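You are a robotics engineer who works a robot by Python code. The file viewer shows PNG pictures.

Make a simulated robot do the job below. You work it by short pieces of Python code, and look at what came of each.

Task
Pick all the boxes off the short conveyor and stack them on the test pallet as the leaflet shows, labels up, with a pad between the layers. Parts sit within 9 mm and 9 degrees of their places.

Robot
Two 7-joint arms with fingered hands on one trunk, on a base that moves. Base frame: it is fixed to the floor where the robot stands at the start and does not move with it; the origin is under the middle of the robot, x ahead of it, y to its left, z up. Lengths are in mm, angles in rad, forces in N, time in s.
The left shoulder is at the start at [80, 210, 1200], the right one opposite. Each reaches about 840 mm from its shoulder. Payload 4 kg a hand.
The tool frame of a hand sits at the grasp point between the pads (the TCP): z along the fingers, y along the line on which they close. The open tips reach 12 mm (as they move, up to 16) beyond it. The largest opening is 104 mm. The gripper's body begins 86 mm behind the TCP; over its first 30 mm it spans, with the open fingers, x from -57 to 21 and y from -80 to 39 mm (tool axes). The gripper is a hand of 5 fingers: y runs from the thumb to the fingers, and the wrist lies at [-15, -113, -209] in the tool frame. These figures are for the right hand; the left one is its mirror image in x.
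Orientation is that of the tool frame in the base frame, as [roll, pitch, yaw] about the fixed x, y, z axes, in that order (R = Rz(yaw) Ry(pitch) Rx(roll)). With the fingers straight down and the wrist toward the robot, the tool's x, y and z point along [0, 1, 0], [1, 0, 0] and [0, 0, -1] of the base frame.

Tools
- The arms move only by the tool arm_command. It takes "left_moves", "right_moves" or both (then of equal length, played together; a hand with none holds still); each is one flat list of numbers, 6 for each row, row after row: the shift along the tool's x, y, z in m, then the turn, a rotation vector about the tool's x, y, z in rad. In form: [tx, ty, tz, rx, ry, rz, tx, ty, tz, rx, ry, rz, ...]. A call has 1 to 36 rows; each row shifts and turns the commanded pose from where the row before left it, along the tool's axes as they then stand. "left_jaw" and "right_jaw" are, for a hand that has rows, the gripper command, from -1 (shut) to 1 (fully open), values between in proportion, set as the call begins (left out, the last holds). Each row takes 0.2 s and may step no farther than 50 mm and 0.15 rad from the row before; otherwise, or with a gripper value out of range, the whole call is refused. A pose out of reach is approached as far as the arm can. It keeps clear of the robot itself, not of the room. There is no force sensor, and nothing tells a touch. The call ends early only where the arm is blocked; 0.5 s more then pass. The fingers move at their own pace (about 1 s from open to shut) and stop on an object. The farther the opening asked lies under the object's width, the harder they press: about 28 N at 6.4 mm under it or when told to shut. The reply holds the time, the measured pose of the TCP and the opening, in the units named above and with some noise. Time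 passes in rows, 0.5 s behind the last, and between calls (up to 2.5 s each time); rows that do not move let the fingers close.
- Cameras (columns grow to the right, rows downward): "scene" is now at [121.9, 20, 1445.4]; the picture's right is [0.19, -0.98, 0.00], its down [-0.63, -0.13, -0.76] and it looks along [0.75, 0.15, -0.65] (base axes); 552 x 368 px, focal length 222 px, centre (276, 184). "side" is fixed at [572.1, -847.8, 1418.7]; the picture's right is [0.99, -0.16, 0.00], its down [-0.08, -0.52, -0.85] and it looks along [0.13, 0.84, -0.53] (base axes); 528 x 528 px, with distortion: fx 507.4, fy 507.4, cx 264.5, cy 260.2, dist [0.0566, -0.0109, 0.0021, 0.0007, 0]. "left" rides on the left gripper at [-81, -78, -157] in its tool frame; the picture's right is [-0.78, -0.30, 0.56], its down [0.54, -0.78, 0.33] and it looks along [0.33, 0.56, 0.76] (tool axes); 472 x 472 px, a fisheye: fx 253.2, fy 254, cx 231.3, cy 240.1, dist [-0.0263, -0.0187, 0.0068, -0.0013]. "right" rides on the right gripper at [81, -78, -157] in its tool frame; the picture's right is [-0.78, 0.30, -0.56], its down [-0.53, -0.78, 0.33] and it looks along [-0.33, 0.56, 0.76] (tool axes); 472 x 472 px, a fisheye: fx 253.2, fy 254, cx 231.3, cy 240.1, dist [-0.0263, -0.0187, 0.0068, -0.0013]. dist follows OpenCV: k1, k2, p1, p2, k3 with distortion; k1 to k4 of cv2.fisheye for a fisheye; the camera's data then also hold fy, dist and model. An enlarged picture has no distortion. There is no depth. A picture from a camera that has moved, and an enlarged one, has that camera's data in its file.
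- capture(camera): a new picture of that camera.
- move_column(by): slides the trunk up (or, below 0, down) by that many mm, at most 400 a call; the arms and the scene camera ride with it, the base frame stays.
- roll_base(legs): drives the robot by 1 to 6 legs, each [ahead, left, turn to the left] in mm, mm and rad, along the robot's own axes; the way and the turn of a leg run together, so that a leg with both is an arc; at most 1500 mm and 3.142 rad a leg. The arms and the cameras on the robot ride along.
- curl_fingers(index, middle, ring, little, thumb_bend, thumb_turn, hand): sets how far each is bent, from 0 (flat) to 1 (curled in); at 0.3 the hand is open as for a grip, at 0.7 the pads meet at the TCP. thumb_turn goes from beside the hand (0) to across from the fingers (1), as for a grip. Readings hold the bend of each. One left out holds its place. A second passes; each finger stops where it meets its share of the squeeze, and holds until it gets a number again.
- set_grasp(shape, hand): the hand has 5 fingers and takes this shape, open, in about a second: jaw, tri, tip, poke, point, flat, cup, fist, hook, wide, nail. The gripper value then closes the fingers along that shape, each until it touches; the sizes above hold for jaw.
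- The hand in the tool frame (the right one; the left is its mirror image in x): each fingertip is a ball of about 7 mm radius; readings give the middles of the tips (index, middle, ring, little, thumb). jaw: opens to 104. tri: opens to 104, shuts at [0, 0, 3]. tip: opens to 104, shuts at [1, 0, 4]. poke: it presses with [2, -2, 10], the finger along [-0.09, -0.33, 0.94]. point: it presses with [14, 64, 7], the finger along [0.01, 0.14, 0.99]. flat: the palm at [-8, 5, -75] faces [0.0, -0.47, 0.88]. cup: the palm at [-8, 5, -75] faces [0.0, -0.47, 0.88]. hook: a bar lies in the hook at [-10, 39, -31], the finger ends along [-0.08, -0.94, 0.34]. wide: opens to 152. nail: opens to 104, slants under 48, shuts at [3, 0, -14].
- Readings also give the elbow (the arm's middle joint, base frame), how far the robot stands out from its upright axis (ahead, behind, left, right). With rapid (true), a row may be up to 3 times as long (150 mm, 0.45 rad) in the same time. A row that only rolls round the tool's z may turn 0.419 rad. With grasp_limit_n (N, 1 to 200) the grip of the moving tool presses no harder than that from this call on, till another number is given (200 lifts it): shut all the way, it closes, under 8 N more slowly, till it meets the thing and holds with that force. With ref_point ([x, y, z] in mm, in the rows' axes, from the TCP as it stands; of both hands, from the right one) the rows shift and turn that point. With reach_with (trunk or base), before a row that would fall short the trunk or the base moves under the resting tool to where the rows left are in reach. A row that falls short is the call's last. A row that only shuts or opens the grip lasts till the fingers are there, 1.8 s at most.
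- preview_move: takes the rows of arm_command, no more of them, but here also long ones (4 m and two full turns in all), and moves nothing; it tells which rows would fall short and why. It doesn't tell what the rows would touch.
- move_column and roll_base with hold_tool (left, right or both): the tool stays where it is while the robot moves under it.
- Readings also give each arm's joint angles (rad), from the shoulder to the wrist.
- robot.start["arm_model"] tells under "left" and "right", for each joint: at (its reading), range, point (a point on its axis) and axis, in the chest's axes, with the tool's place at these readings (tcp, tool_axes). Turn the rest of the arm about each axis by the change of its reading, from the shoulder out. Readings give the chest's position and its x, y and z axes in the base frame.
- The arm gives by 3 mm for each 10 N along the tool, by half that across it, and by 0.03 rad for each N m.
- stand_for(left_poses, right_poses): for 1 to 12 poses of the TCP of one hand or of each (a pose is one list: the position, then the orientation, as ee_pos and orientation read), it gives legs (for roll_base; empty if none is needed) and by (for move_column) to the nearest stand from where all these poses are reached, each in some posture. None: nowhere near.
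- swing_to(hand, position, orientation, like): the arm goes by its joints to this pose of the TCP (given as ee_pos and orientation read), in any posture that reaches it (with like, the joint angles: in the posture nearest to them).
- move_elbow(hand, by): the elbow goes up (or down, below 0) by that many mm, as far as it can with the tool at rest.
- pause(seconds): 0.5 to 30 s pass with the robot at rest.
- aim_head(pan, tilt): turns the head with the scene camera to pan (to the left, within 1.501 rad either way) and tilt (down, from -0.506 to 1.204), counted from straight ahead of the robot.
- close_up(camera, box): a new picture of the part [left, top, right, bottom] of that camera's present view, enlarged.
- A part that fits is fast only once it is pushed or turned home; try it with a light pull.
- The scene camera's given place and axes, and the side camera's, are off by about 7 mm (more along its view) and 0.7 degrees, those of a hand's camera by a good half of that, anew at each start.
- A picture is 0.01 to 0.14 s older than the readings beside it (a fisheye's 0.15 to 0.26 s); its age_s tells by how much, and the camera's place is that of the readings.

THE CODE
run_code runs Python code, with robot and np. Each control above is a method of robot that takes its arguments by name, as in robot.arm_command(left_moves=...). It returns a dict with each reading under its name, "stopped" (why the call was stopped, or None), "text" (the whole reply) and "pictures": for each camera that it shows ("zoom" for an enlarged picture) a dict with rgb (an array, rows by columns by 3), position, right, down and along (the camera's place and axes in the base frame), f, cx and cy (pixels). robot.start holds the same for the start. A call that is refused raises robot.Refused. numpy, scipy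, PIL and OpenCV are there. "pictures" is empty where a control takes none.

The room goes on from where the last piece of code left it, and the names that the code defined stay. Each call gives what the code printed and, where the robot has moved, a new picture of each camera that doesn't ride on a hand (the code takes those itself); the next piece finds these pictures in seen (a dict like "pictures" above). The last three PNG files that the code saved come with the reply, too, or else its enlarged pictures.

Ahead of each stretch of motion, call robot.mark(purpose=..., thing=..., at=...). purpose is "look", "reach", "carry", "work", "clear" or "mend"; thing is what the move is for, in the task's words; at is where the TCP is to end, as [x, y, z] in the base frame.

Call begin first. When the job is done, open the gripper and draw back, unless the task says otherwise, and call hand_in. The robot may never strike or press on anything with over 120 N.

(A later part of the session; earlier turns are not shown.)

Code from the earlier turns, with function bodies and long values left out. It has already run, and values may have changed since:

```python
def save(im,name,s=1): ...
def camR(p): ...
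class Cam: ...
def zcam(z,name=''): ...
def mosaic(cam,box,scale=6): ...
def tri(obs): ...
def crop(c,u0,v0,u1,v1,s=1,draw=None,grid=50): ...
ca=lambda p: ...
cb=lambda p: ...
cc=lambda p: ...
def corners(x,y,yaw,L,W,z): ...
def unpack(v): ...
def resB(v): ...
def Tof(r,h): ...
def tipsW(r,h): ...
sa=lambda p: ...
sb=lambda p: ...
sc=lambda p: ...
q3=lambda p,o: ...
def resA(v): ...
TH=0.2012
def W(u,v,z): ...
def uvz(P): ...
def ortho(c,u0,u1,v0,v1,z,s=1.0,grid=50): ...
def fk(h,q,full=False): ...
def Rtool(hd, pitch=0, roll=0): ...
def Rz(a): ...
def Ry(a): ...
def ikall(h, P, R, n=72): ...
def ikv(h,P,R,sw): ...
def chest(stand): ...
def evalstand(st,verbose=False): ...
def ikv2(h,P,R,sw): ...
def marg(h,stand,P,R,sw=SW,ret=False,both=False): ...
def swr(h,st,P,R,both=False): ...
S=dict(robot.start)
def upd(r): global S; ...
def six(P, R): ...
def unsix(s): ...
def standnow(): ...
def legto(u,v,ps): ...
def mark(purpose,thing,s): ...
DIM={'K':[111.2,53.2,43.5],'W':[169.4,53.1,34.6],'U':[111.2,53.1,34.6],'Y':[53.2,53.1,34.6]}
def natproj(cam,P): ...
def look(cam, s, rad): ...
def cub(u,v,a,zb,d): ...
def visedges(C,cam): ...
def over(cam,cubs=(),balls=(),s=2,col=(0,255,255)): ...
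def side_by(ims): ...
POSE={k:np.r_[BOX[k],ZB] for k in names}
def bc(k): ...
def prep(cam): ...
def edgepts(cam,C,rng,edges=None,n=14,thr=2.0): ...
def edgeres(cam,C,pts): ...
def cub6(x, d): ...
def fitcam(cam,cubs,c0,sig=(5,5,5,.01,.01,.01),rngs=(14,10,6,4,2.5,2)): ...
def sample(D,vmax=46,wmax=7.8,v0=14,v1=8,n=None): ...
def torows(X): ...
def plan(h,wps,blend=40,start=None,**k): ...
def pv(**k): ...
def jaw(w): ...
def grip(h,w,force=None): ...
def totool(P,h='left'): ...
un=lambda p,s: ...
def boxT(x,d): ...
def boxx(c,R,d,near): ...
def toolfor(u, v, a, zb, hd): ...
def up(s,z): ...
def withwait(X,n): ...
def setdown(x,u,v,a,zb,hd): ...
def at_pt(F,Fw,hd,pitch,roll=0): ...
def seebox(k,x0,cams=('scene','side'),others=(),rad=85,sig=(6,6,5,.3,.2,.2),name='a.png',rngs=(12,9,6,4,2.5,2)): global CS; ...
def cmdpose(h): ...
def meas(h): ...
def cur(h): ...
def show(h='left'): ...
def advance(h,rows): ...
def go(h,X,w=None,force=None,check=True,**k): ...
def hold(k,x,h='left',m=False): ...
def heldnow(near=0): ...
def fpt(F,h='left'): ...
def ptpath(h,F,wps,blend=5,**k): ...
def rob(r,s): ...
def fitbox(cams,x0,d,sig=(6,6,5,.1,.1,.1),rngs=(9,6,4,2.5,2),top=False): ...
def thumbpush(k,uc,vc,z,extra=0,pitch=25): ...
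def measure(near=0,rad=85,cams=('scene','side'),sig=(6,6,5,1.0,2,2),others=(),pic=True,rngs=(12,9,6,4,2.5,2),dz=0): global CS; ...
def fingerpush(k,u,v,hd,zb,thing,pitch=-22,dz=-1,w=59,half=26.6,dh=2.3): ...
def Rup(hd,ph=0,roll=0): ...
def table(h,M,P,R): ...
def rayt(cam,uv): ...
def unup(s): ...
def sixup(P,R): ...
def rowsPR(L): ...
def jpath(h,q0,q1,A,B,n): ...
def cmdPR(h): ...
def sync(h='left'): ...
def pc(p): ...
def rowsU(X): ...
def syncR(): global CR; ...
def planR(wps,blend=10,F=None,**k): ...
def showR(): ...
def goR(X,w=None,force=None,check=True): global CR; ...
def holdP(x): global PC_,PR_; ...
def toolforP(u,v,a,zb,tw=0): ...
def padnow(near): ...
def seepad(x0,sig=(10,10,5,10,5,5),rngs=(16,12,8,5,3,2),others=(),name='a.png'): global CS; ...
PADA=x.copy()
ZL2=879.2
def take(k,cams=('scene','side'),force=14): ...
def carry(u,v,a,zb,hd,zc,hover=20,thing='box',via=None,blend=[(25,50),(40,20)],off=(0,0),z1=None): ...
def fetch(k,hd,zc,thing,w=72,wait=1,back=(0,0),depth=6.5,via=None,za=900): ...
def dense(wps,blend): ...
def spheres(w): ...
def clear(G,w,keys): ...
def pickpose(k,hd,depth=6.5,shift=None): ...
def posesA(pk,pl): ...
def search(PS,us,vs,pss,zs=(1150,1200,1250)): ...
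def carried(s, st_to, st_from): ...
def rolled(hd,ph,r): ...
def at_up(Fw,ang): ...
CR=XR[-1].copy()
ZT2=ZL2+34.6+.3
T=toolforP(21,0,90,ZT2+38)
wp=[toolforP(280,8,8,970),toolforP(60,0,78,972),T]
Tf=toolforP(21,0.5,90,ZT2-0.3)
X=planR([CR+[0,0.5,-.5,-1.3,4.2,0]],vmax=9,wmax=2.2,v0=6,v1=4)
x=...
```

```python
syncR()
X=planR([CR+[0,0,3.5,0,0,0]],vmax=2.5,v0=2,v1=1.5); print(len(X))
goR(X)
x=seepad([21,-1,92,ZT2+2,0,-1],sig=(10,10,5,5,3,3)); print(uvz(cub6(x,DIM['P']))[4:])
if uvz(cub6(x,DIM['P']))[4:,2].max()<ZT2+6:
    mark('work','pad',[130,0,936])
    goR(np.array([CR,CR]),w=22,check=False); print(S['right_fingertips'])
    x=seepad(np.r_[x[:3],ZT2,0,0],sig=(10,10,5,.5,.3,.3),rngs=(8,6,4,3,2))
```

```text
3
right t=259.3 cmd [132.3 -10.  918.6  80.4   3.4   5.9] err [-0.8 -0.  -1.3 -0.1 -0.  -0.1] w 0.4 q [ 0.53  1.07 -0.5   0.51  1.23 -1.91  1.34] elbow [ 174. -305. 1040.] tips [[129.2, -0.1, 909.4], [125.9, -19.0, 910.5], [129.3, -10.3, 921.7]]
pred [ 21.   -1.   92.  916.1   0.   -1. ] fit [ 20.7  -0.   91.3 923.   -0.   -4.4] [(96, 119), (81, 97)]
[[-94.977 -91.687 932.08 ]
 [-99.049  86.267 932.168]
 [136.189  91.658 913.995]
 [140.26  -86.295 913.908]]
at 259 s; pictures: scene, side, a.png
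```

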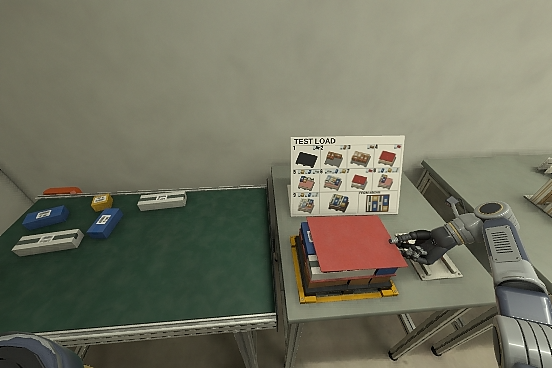

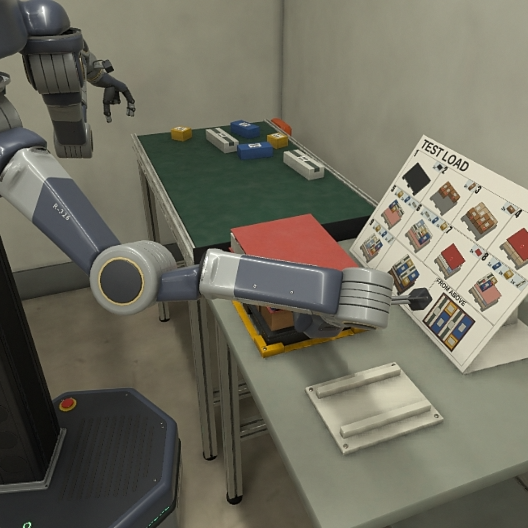

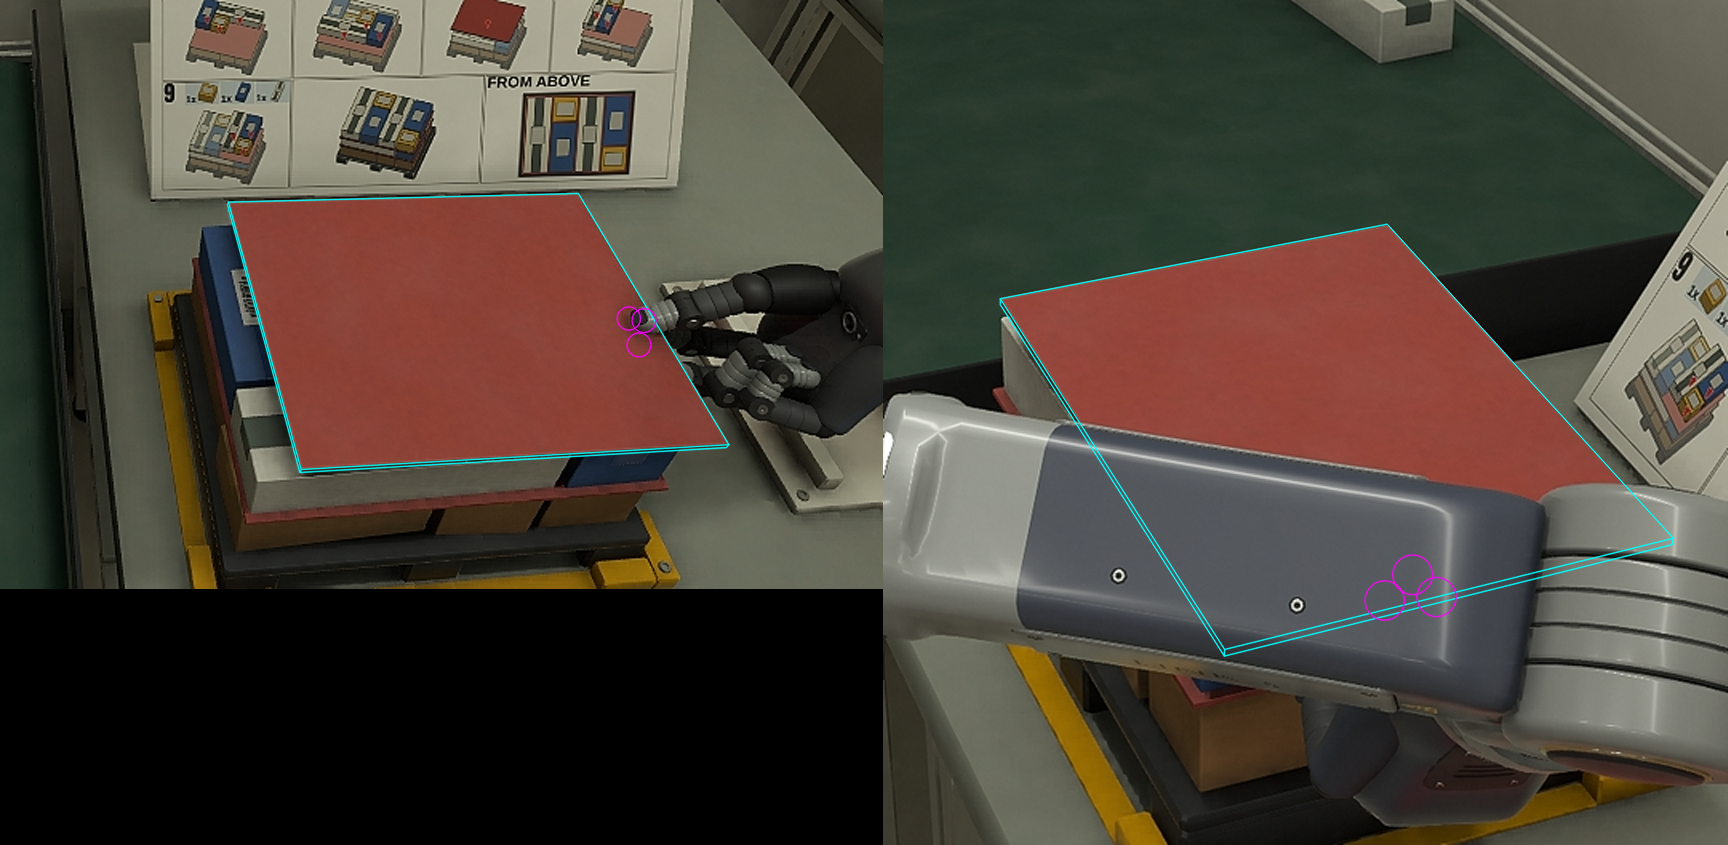

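```python
syncR()
X=planR([CR+[0,0,1.8,0,3.5,0]],vmax=2.5,wmax=1.5,v0=2,v1=1.5); print(len(X))
goR(X,w=0,force=8)
x=seepad([21,0,91.3,ZT2+2,0,-1],sig=(10,10,5,5,3,3)); print(uvz(cub6(x,DIM['P']))[4:])
if uvz(cub6(x,DIM['P']))[4:,2].max()<ZT2+9:
    mark('work','pad',[130,0,936])
    goR(np.array([CR,CR]),w=22,check=False); print(S['right_fingertips'])
    x=seepad(np.r_[x[:3],ZT2,0,0],sig=(10,10,5,.5,.3,.3),rngs=(8,6,4,3,2))
```

```text
4
right t=260.4 cmd [132.3 -10.  920.4  80.4   6.9   5.9] err [ 0.6 -0.5 -1.7 -0.  -0.   0.1] w 0.9 q [ 0.54  1.06 -0.51  0.57  1.2  -1.91  1.38] elbow [ 176. -306. 1038.] tips [[130.8, -1.8, 911.6], [128.3, -20.4, 911.8], [130.0, -9.8, 924.0]]
pred [ 21.    0.   91.3 916.1   0.   -1. ] fit [ 21.5   0.9  91.8 916.4   0.8  -0.2] [(115, 118), (75, 91)]
[[-93.747 -91.664 917.982]
 [-99.219  86.236 915.638]
 [136.669  93.482 914.88 ]
 [142.141 -84.418 917.225]]
right t=261.9 cmd [132.3 -10.  920.4  80.4   6.9   5.9] err [ 0.4 -0.4 -1.6  0.1 -0.1  0. ] w 22.1 q [ 0.54  1.07 -0.51  0.57  1.2  -1.91  1.38] elbow [ 176. -306. 1038.] tips [[132.6, -3.8, 900.3], [128.7, -21.0, 901.4], [127.1, -7.8, 938.1]]
[[8.4, 17.5, 3.4], [-9.3, 18.1, 4.2], [-25.2, -7.3, -56.9], [-36.3, -8.4, -62.4], [-0.4, -19.9, 3.6]]
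pred [ 21.5   0.9  91.8 914.1   0.    0. ] fit [ 21.1   1.3  91.7 914.7  -0.3  -0.2] [(103, 119), (61, 96)]
at 262 s; pictures: scene, side, a.png
```

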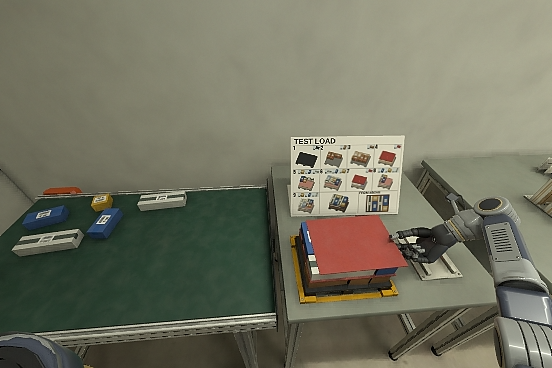

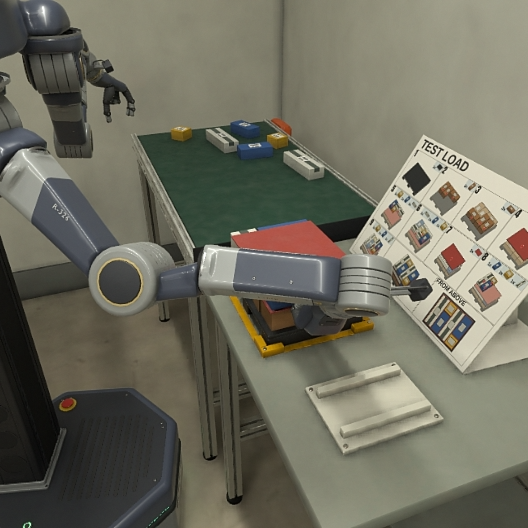

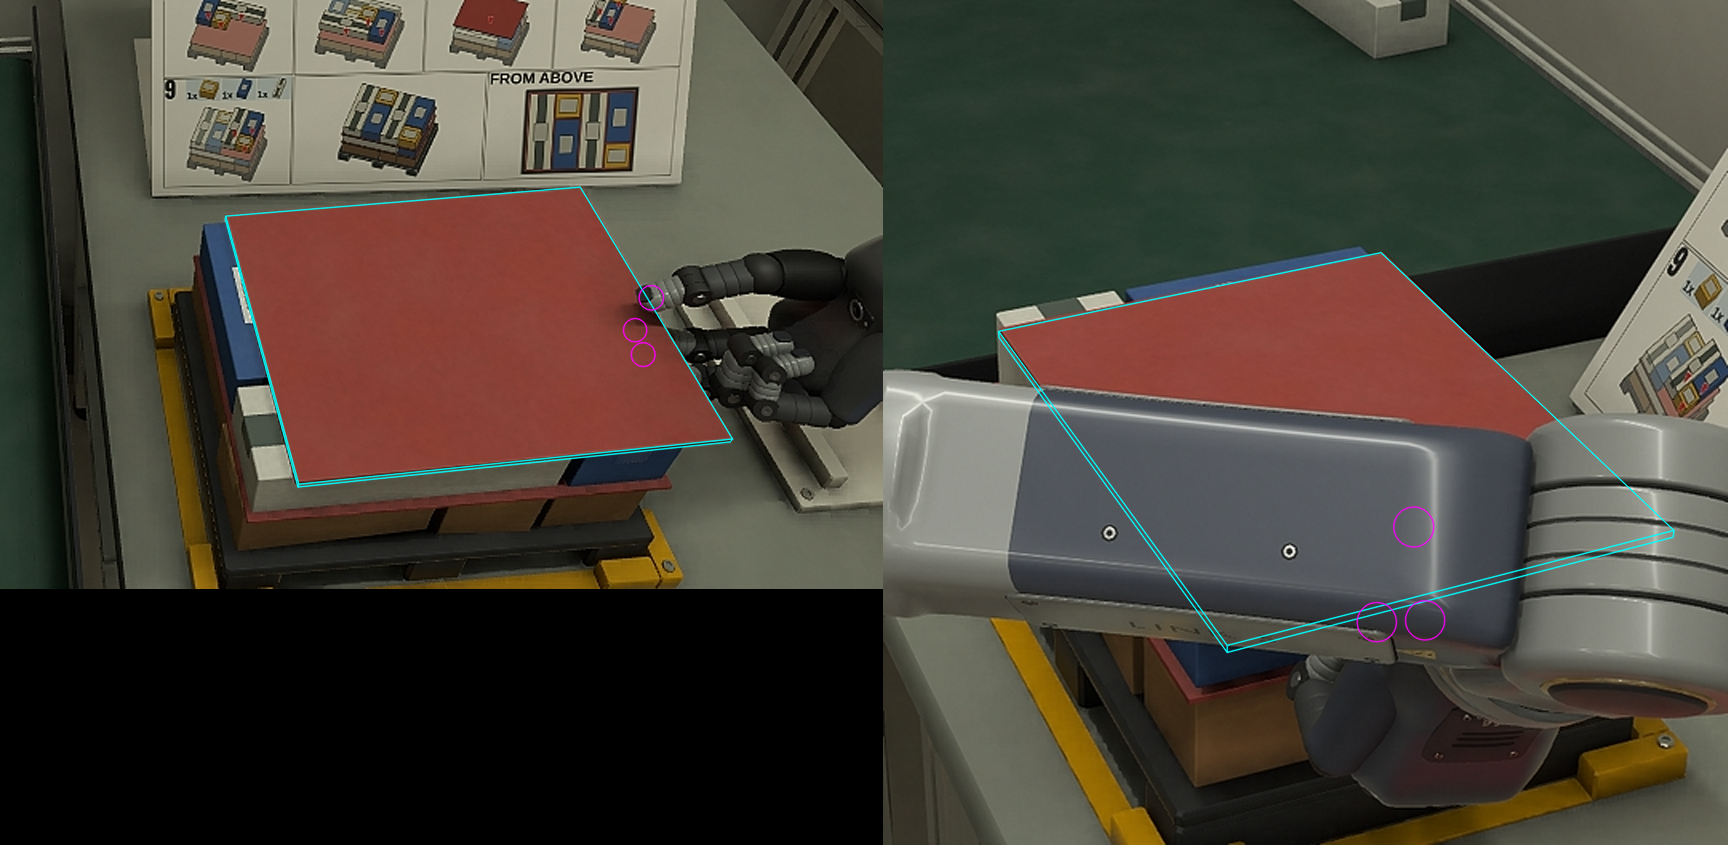

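```python
PADB=x.copy()
A1=look('scene',[60,-70,895],60); B1=look('side',[70,-70,880],60)
save(side_by([over(A1,[bc('U4'),bc('W1'),cub6(PADA,DIM['P'])],[],1.8),over(B1,[bc('U4'),bc('W1'),cub6(PADA,DIM['P'])],[],1.5)]),'a.png')
save(side_by([over(A1,[],[],1.8),over(B1,[],[],1.5)]),'b.png')
C1=look('right',[110,-10,900],70); save(over(C1,[],[],1.8),'c.png')
```

```text
at 262 s; pictures: a.png, b.png, c.png
```

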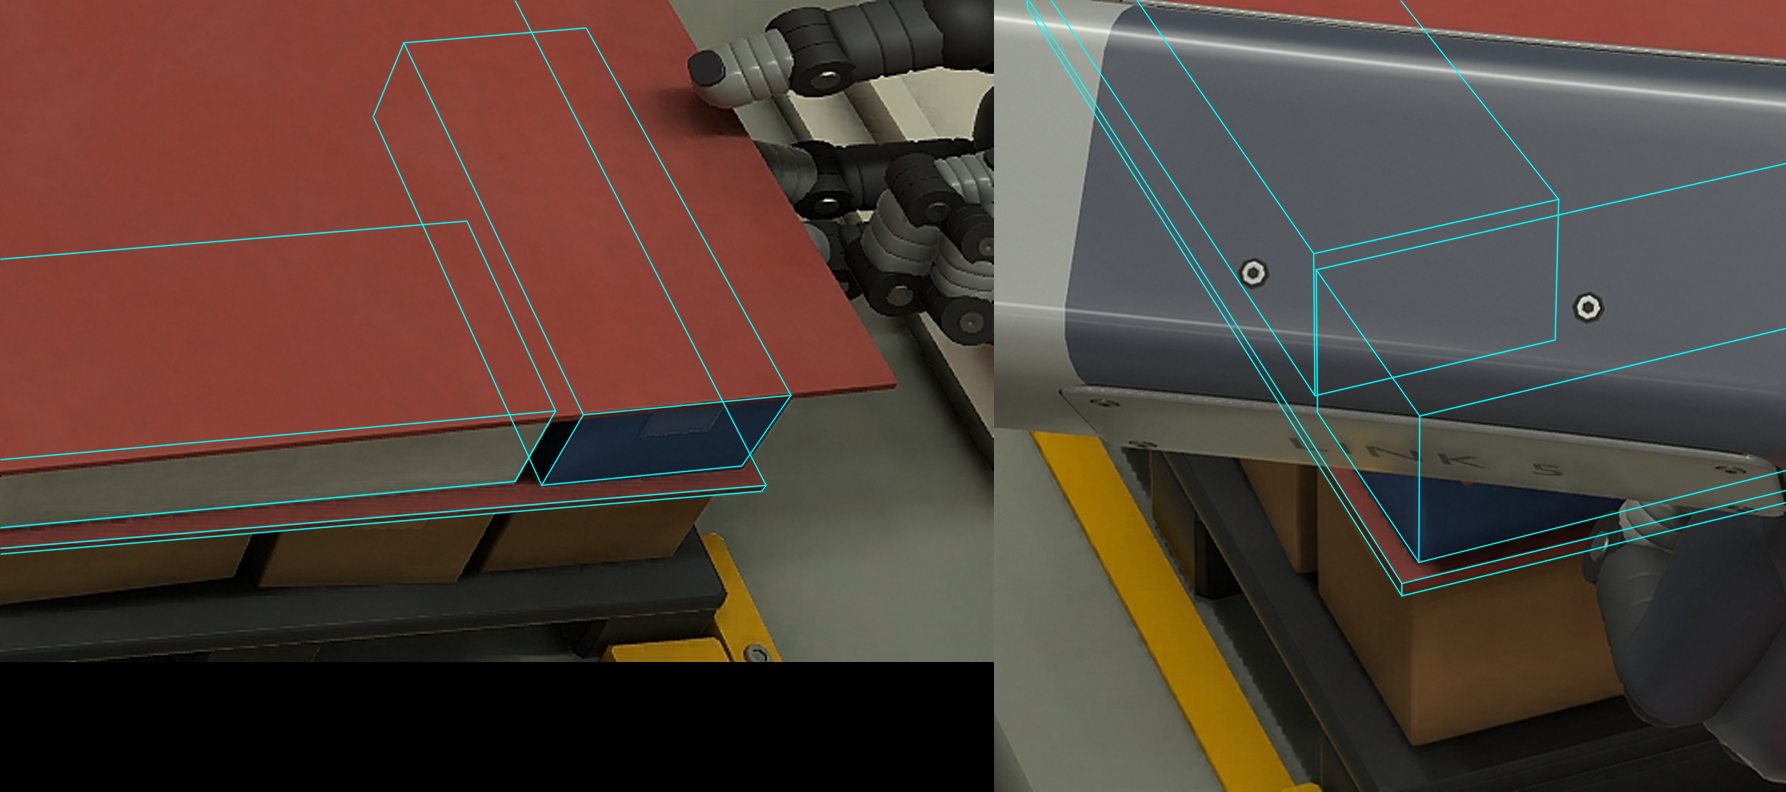

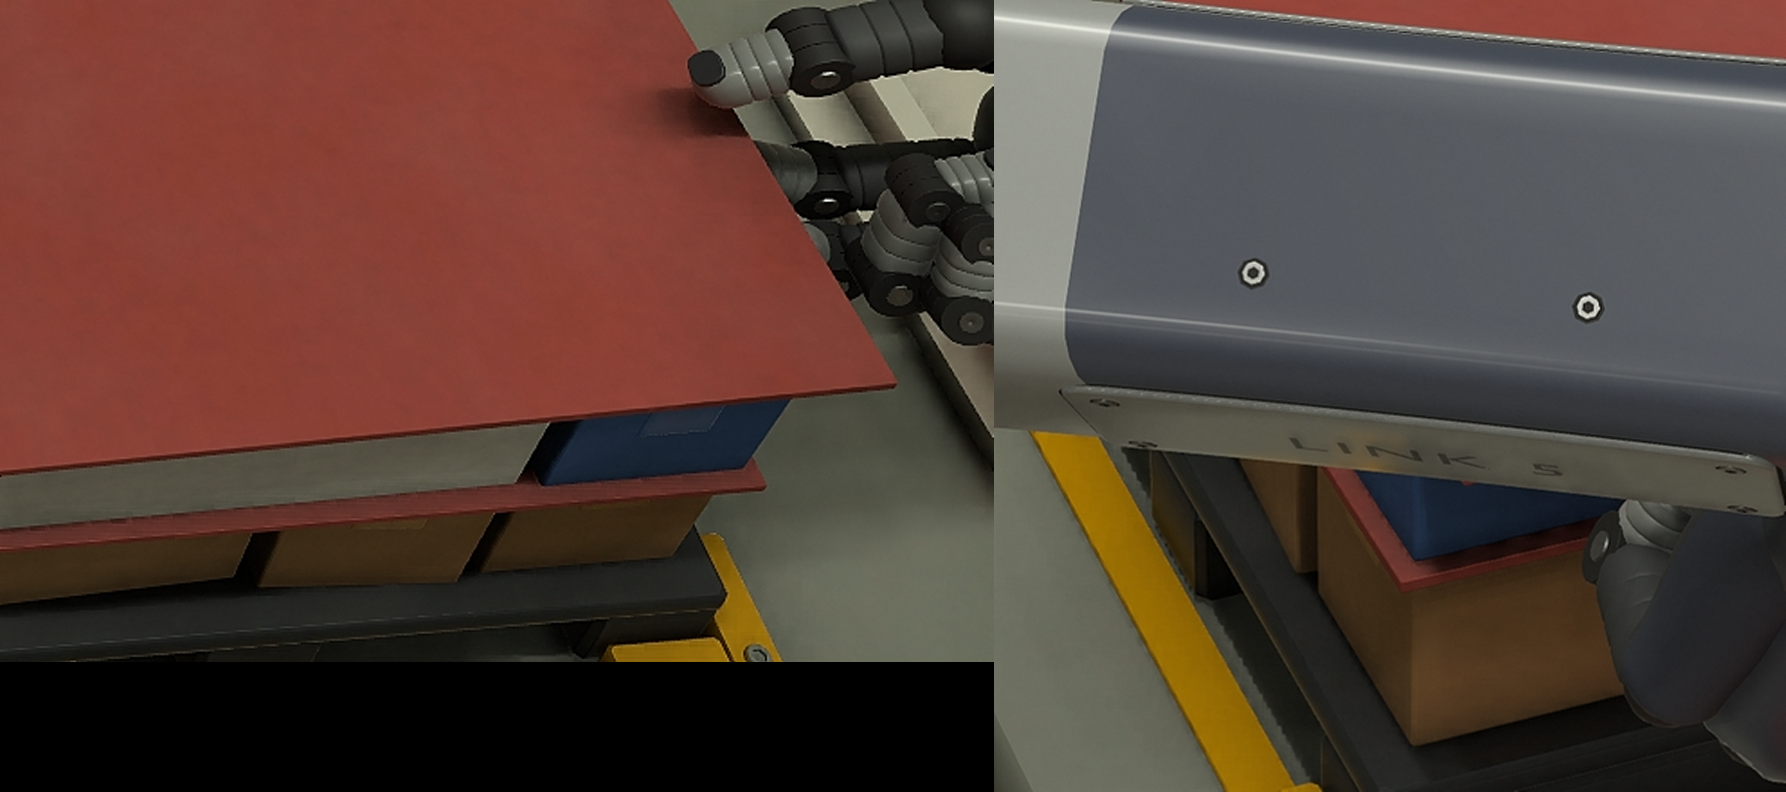

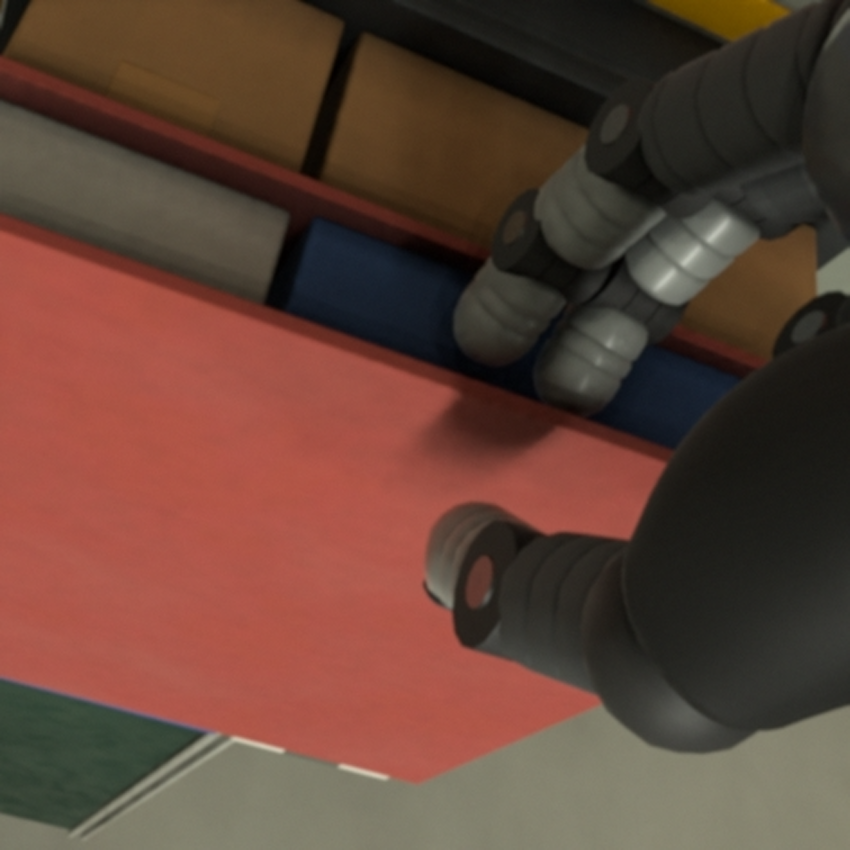

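```python
import inspect
syncR(); FM=np.array(S['right_fingertips'][1]); p,R=unup(CR); f=uvz(p+R@FM); print(FM,f)
print(uvz(tipsW(S,'right')).round(1))
x=seepad(PADB,sig=(10,10,5,2,.5,.5))
print(DIM['P'])
ue=PADB[0]+118; zt=918.5
wp=[[ue+13,-16,f[2],70,3,0],[ue+13,-9,zt,70,3,0],[118+7.3,-7,zt,72,3,0]]
X=planR(wp,blend=5,F=FM,vmax=11,wmax=5,v0=6,v1=2)
FT=np.array(S['right_fingertips'])
for s in X:
    p,R=unup(s); print(s.round(1), uvz(np.array([p+R@t for t in FT])).round(0).tolist())
```

```text
[-9.3 18.1  4.2] [128.357 -20.647 902.936]
[[132.6  -3.8 900.3]
 [128.7 -21.  901.4]
 [183.3 -43.5 935.3]
 [186.6 -55.2 938.1]
 [127.1  -7.8 938.1]]
pred [ 21.1   1.3  91.7 914.7  -0.3  -0.2] fit [ 21.1   0.6  91.6 915.4  -0.5  -0.2] [(106, 119), (69, 94)]
[236, 178, 3.0]
[132.3 -10.  920.4  80.4   6.9   5.9] [[132.0, -3.0, 902.0], [128.0, -21.0, 903.0], [183.0, -43.0, 937.0], [186.0, -55.0, 940.0], [127.0, -7.0, 940.0]]
[138.2  -9.6 920.6  78.1   6.    4.6] [[138.0, -2.0, 902.0], [134.0, -20.0, 903.0], [188.0, -45.0, 936.0], [190.0, -57.0, 938.0], [133.0, -7.0, 940.0]]
[148.3  -8.9 920.9  74.1   4.5   2.3] [[148.0, -1.0, 903.0], [143.0, -18.0, 903.0], [195.0, -48.0, 934.0], [197.0, -60.0, 936.0], [143.0, -7.0, 940.0]]
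[157.9  -7.9 922.4  70.2   3.1   0.1] [[158.0, 1.0, 905.0], [152.0, -16.0, 904.0], [202.0, -51.0, 933.0], [204.0, -63.0, 934.0], [153.0, -7.0, 942.0]]
[158.3  -3.4 932.3  70.    3.    0. ] [[159.0, 5.0, 915.0], [152.0, -11.0, 914.0], [203.0, -46.0, 943.0], [204.0, -59.0, 944.0], [154.0, -2.0, 952.0]]
[151.5  -0.8 936.8  70.5   3.    0. ] [[152.0, 8.0, 919.0], [145.0, -8.0, 918.0], [196.0, -43.0, 947.0], [198.0, -56.0, 948.0], [147.0, 0.0, 956.0]]
[143.5  -0.2 936.8  71.1   3.    0. ] [[144.0, 9.0, 919.0], [137.0, -8.0, 918.0], [189.0, -42.0, 947.0], [190.0, -55.0, 948.0], [139.0, 1.0, 956.0]]
[137.4   0.3 936.8  71.5   3.    0. ] [[138.0, 9.0, 919.0], [131.0, -7.0, 918.0], [183.0, -41.0, 947.0], [185.0, -54.0, 948.0], [133.0, 1.0, 956.0]]
[133.3   0.7 936.8  71.8   3.    0. ] [[134.0, 9.0, 919.0], [127.0, -7.0, 918.0], [179.0, -41.0, 947.0], [181.0, -53.0, 948.0], [129.0, 2.0, 956.0]]
[131.3   0.8 936.8  72.    3.    0. ] [[131.0, 10.0, 919.0], [125.0, -7.0, 918.0], [177.0, -41.0, 947.0], [179.0, -53.0, 948.0], [127.0, 2.0, 956.0]]
at 262 s; pictures: scene, side, a.png
```

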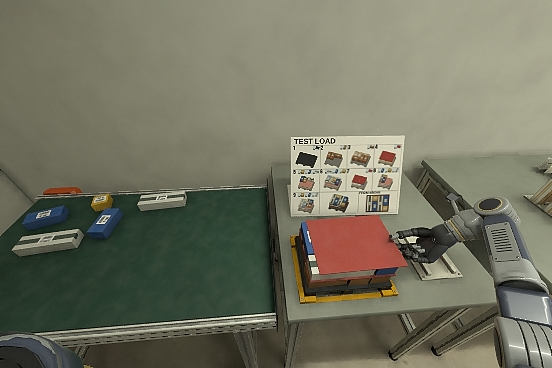

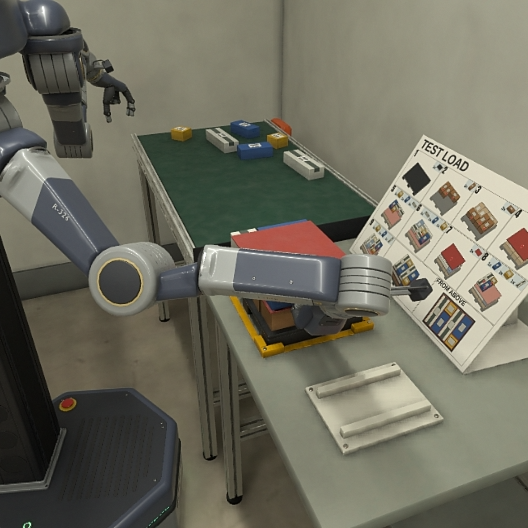

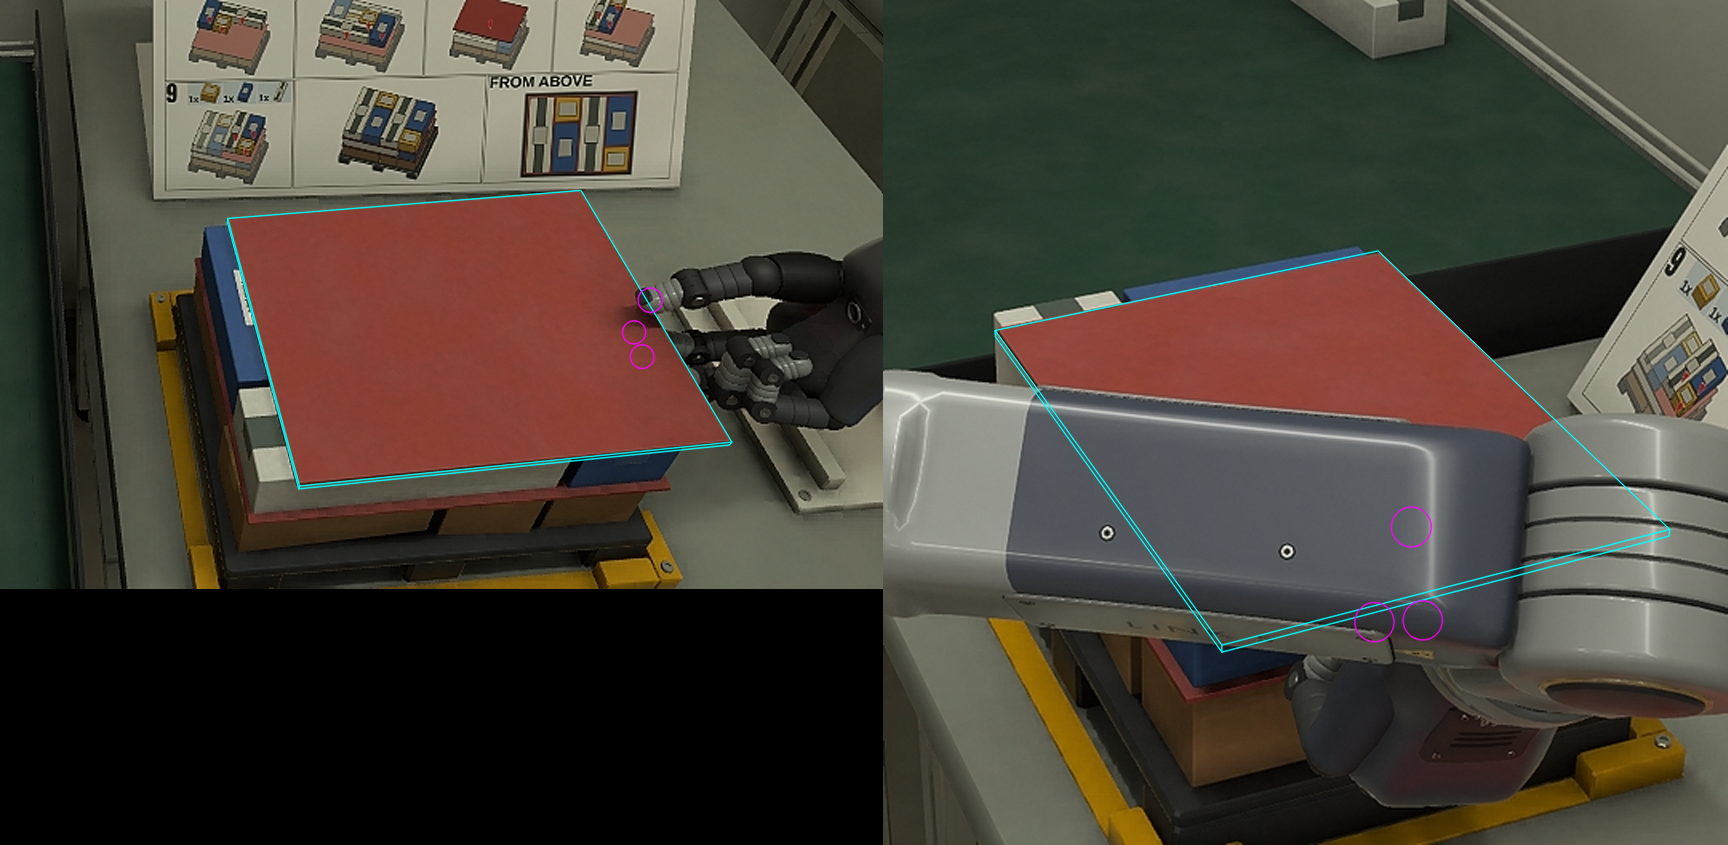

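```python
wp=[[ue+13,-16,f[2],70,3,0],[ue+13,-9,zt,70,3,0],[118+6.6,-7,zt,72,3,0]]
X=planR(wp,blend=5,F=FM,vmax=11,wmax=5,v0=6,v1=2)
mark('work','pad',X[-1]); goR(X)
x=seepad([0,0,90.5,ZT2+.5,0,0],sig=(10,10,5,.6,.3,.3))
```

```text
right t=264.2 cmd [130.6   0.8 936.8  72.    3.    0. ] err [ 0.8  0.6 -0.9 -0.3 -0.1  0.1] w 22.9 q [ 0.61  0.95 -0.47  0.79  1.26 -1.82  1.5 ] elbow [ 169. -331. 1011.] tips [[131.6, 10.2, 918.2], [125.3, -6.3, 917.6], [126.9, 2.6, 955.6]]
pred [  0.    0.   90.5 914.6   0.    0. ] fit [ -1.7   2.3  90.5 915.2  -0.3  -0. ] [(111, 119), (78, 99)]
at 264 s; pictures: scene, side, a.png
```

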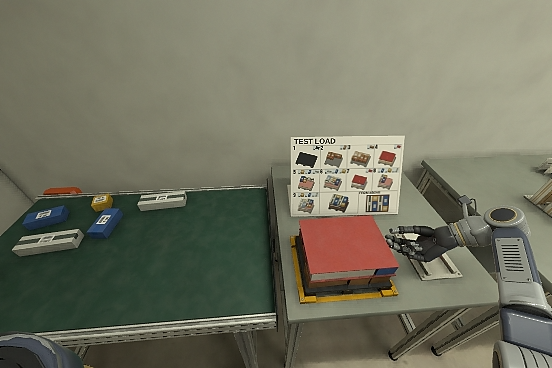

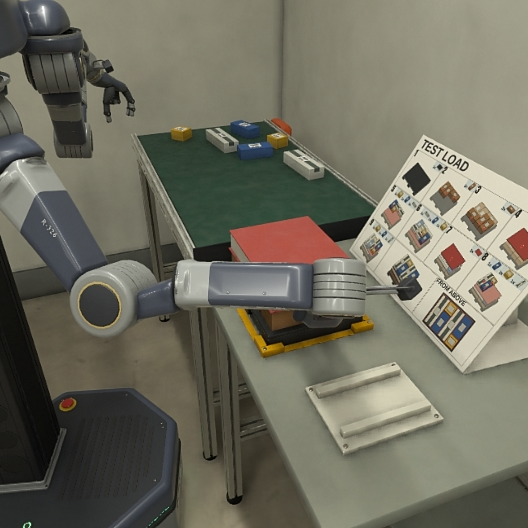

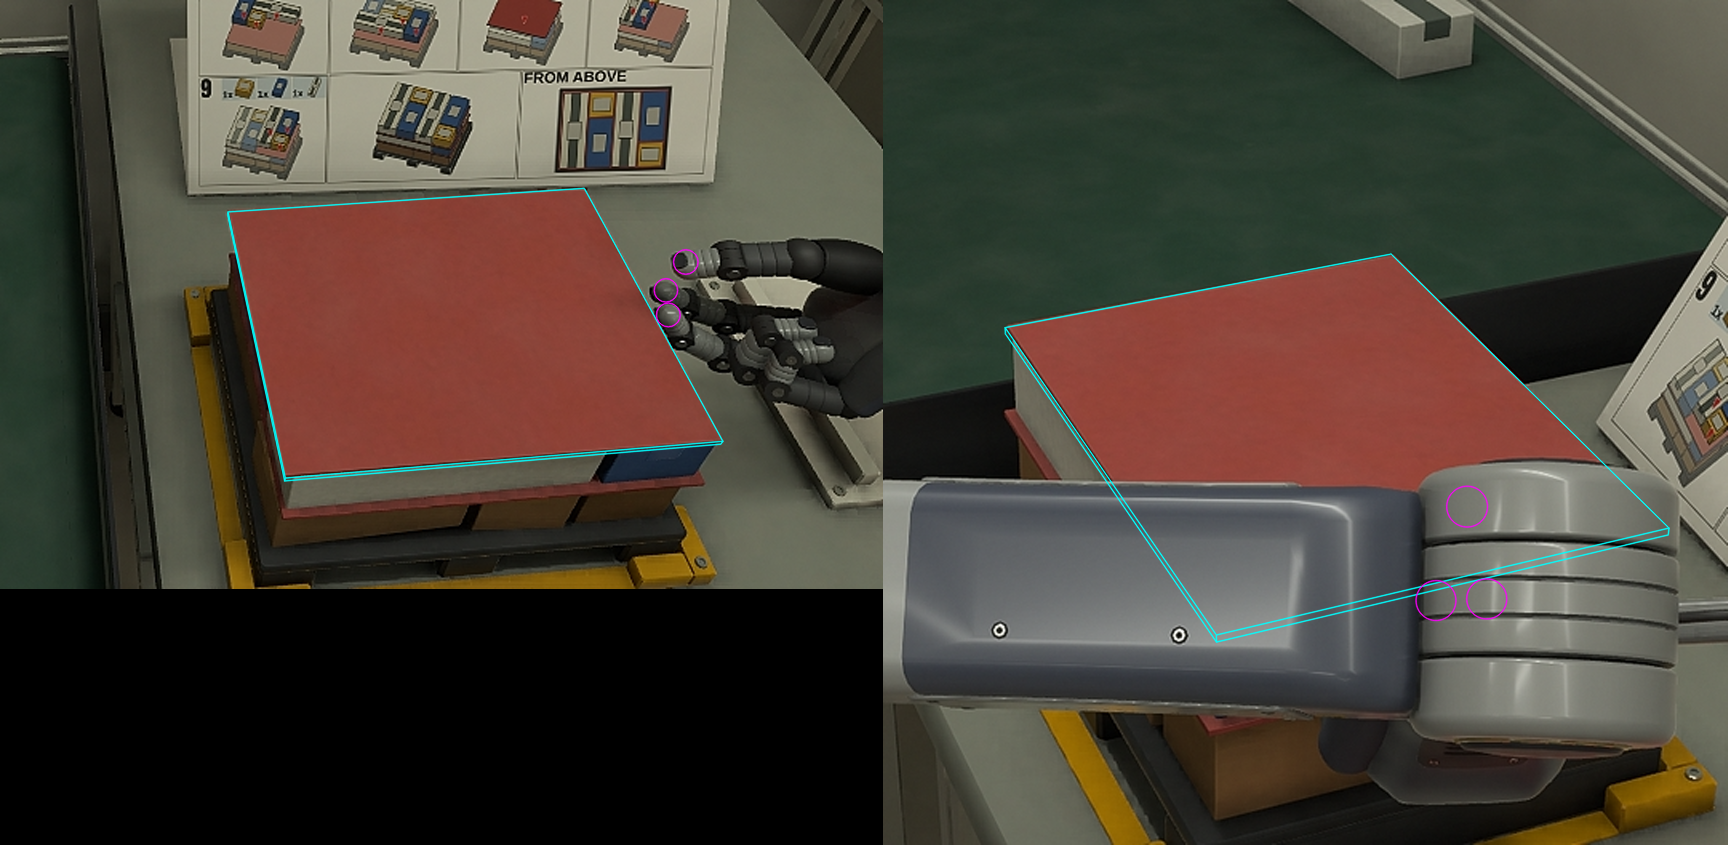

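```python
PAD2=x.copy()
X=planR([[165,-8,940,68,3,0],[270,-150,935,5,10,0],[285,-190,925,-9,15,0]],blend=40,v0=10,v1=10)
print(len(X)-1)
mark('clear','pad',X[-1]); goR(X)
print(standnow())
A1s=(-500,-430,-45); leg=legto(*A1s); print(leg)
x0,y0,a0=S['robot x, y, heading']
def arcpts(leg,n=11):
    x0,y0,a0=S['robot x, y, heading']; out=[]
    for t in np.linspace(0,1,n):
        da=leg[2]*t; d=np.array(leg[:2])*t
        if abs(da)>1e-6: d=np.array([[np.sin(da),-(1-np.cos(da))],[1-np.cos(da),np.sin(da)]])@d/da
        p=np.array([x0,y0])+Rz(a0)[:2,:2]@d; q=uvz([p[0],p[1],0]); out.append([q[0],q[1],np.degrees(a0+da-TH)])
    return np.array(out)
A=arcpts(leg); print(np.c_[A,np.hypot(A[:,0]+304,A[:,1]+137),np.hypot(A[:,0]+135,A[:,1]+110)].round(0))
print({k:S[k] for k in S if 'stands' in k or 'out' in k})
print(cur('left'),POSE['W4'])
```

```text
15
right t=267.5 cmd [ 285. -190.  925.   -9.   15.    0.] err [ 0.1 -1.8 -0.4  0.1  0.  -0.1] w 22.9 q [ 1.14  0.24 -0.29  1.94  0.61 -1.71  2.4 ] elbow [  33. -472.  905.] tips [[293.3, -194.3, 906.8], [275.9, -190.9, 906.0], [286.0, -183.2, 942.9]]
[-241.435 -488.199  -16.341 1200.1  ]
[-82.69560999918399, 254.7306093404573, -0.5001981633974483]
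[[-241. -488.  -16.  357.  393.]
 [-268. -488.  -19.  353.  401.]
 [-295. -487.  -22.  350.  410.]
 [-322. -484.  -25.  348.  418.]
 [-348. -481.  -28.  346.  427.]
 [-374. -475.  -31.  346.  437.]
 [-400. -469.  -34.  346.  446.]
 [-426. -461.  -36.  346.  456.]
 [-451. -452.  -39.  348.  466.]
 [-476. -442.  -42.  350.  476.]
 [-500. -430.  -45.  353.  485.]]
{'stands out': [455.0, 270.0, 793.0, 481.0], "left joints allow a turn about the tool's z of": [1.396, -2.967], "right joints allow a turn about the tool's z of": [0.873, -1.571]}
[-914.033 -201.527  949.3     35.447   -0.       0.   ] [-952.567  142.937   96.787  800.6  ]
at 268 s; pictures: scene, side
```

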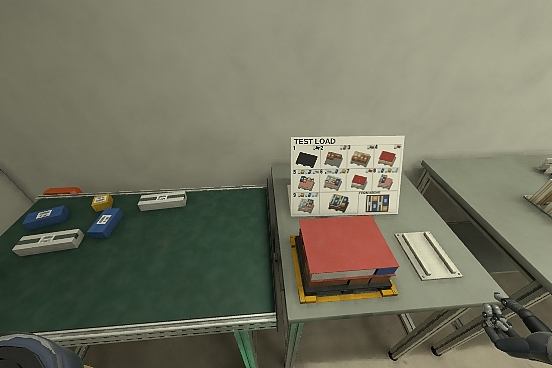

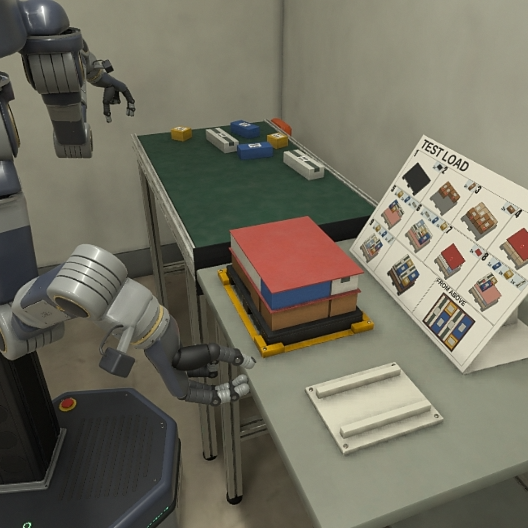

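```python
x=seepad([0,0,90.5,ZT2+.5,0,0],sig=(10,10,5,3,.5,.5),others=['W1','U4','U1','W2'])
z=robot.close_up(camera='scene',box=[286,165,404,220])
from PIL import Image
im=z['pictures']['zoom']['rgb']; print(im.shape)
Image.fromarray(im).resize((im.shape[1]*2,im.shape[0]*2),Image.LANCZOS).save('b.png')
z=robot.close_up(camera='side',box=[345,200,500,355])
im=z['pictures']['zoom']['rgb']; print(im.shape)
Image.fromarray(im).resize((im.shape[1]*2,im.shape[0]*2),Image.LANCZOS).save('c.png')
```

```text
pred [  0.    0.   90.5 914.6   0.    0. ] fit [ -1.4   2.1  90.4 915.3  -0.5  -0.2] [(111, 119), (113, 143)]
(368, 552, 3)
(528, 528, 3)
at 268 s; pictures: a.png, b.png, c.png
```

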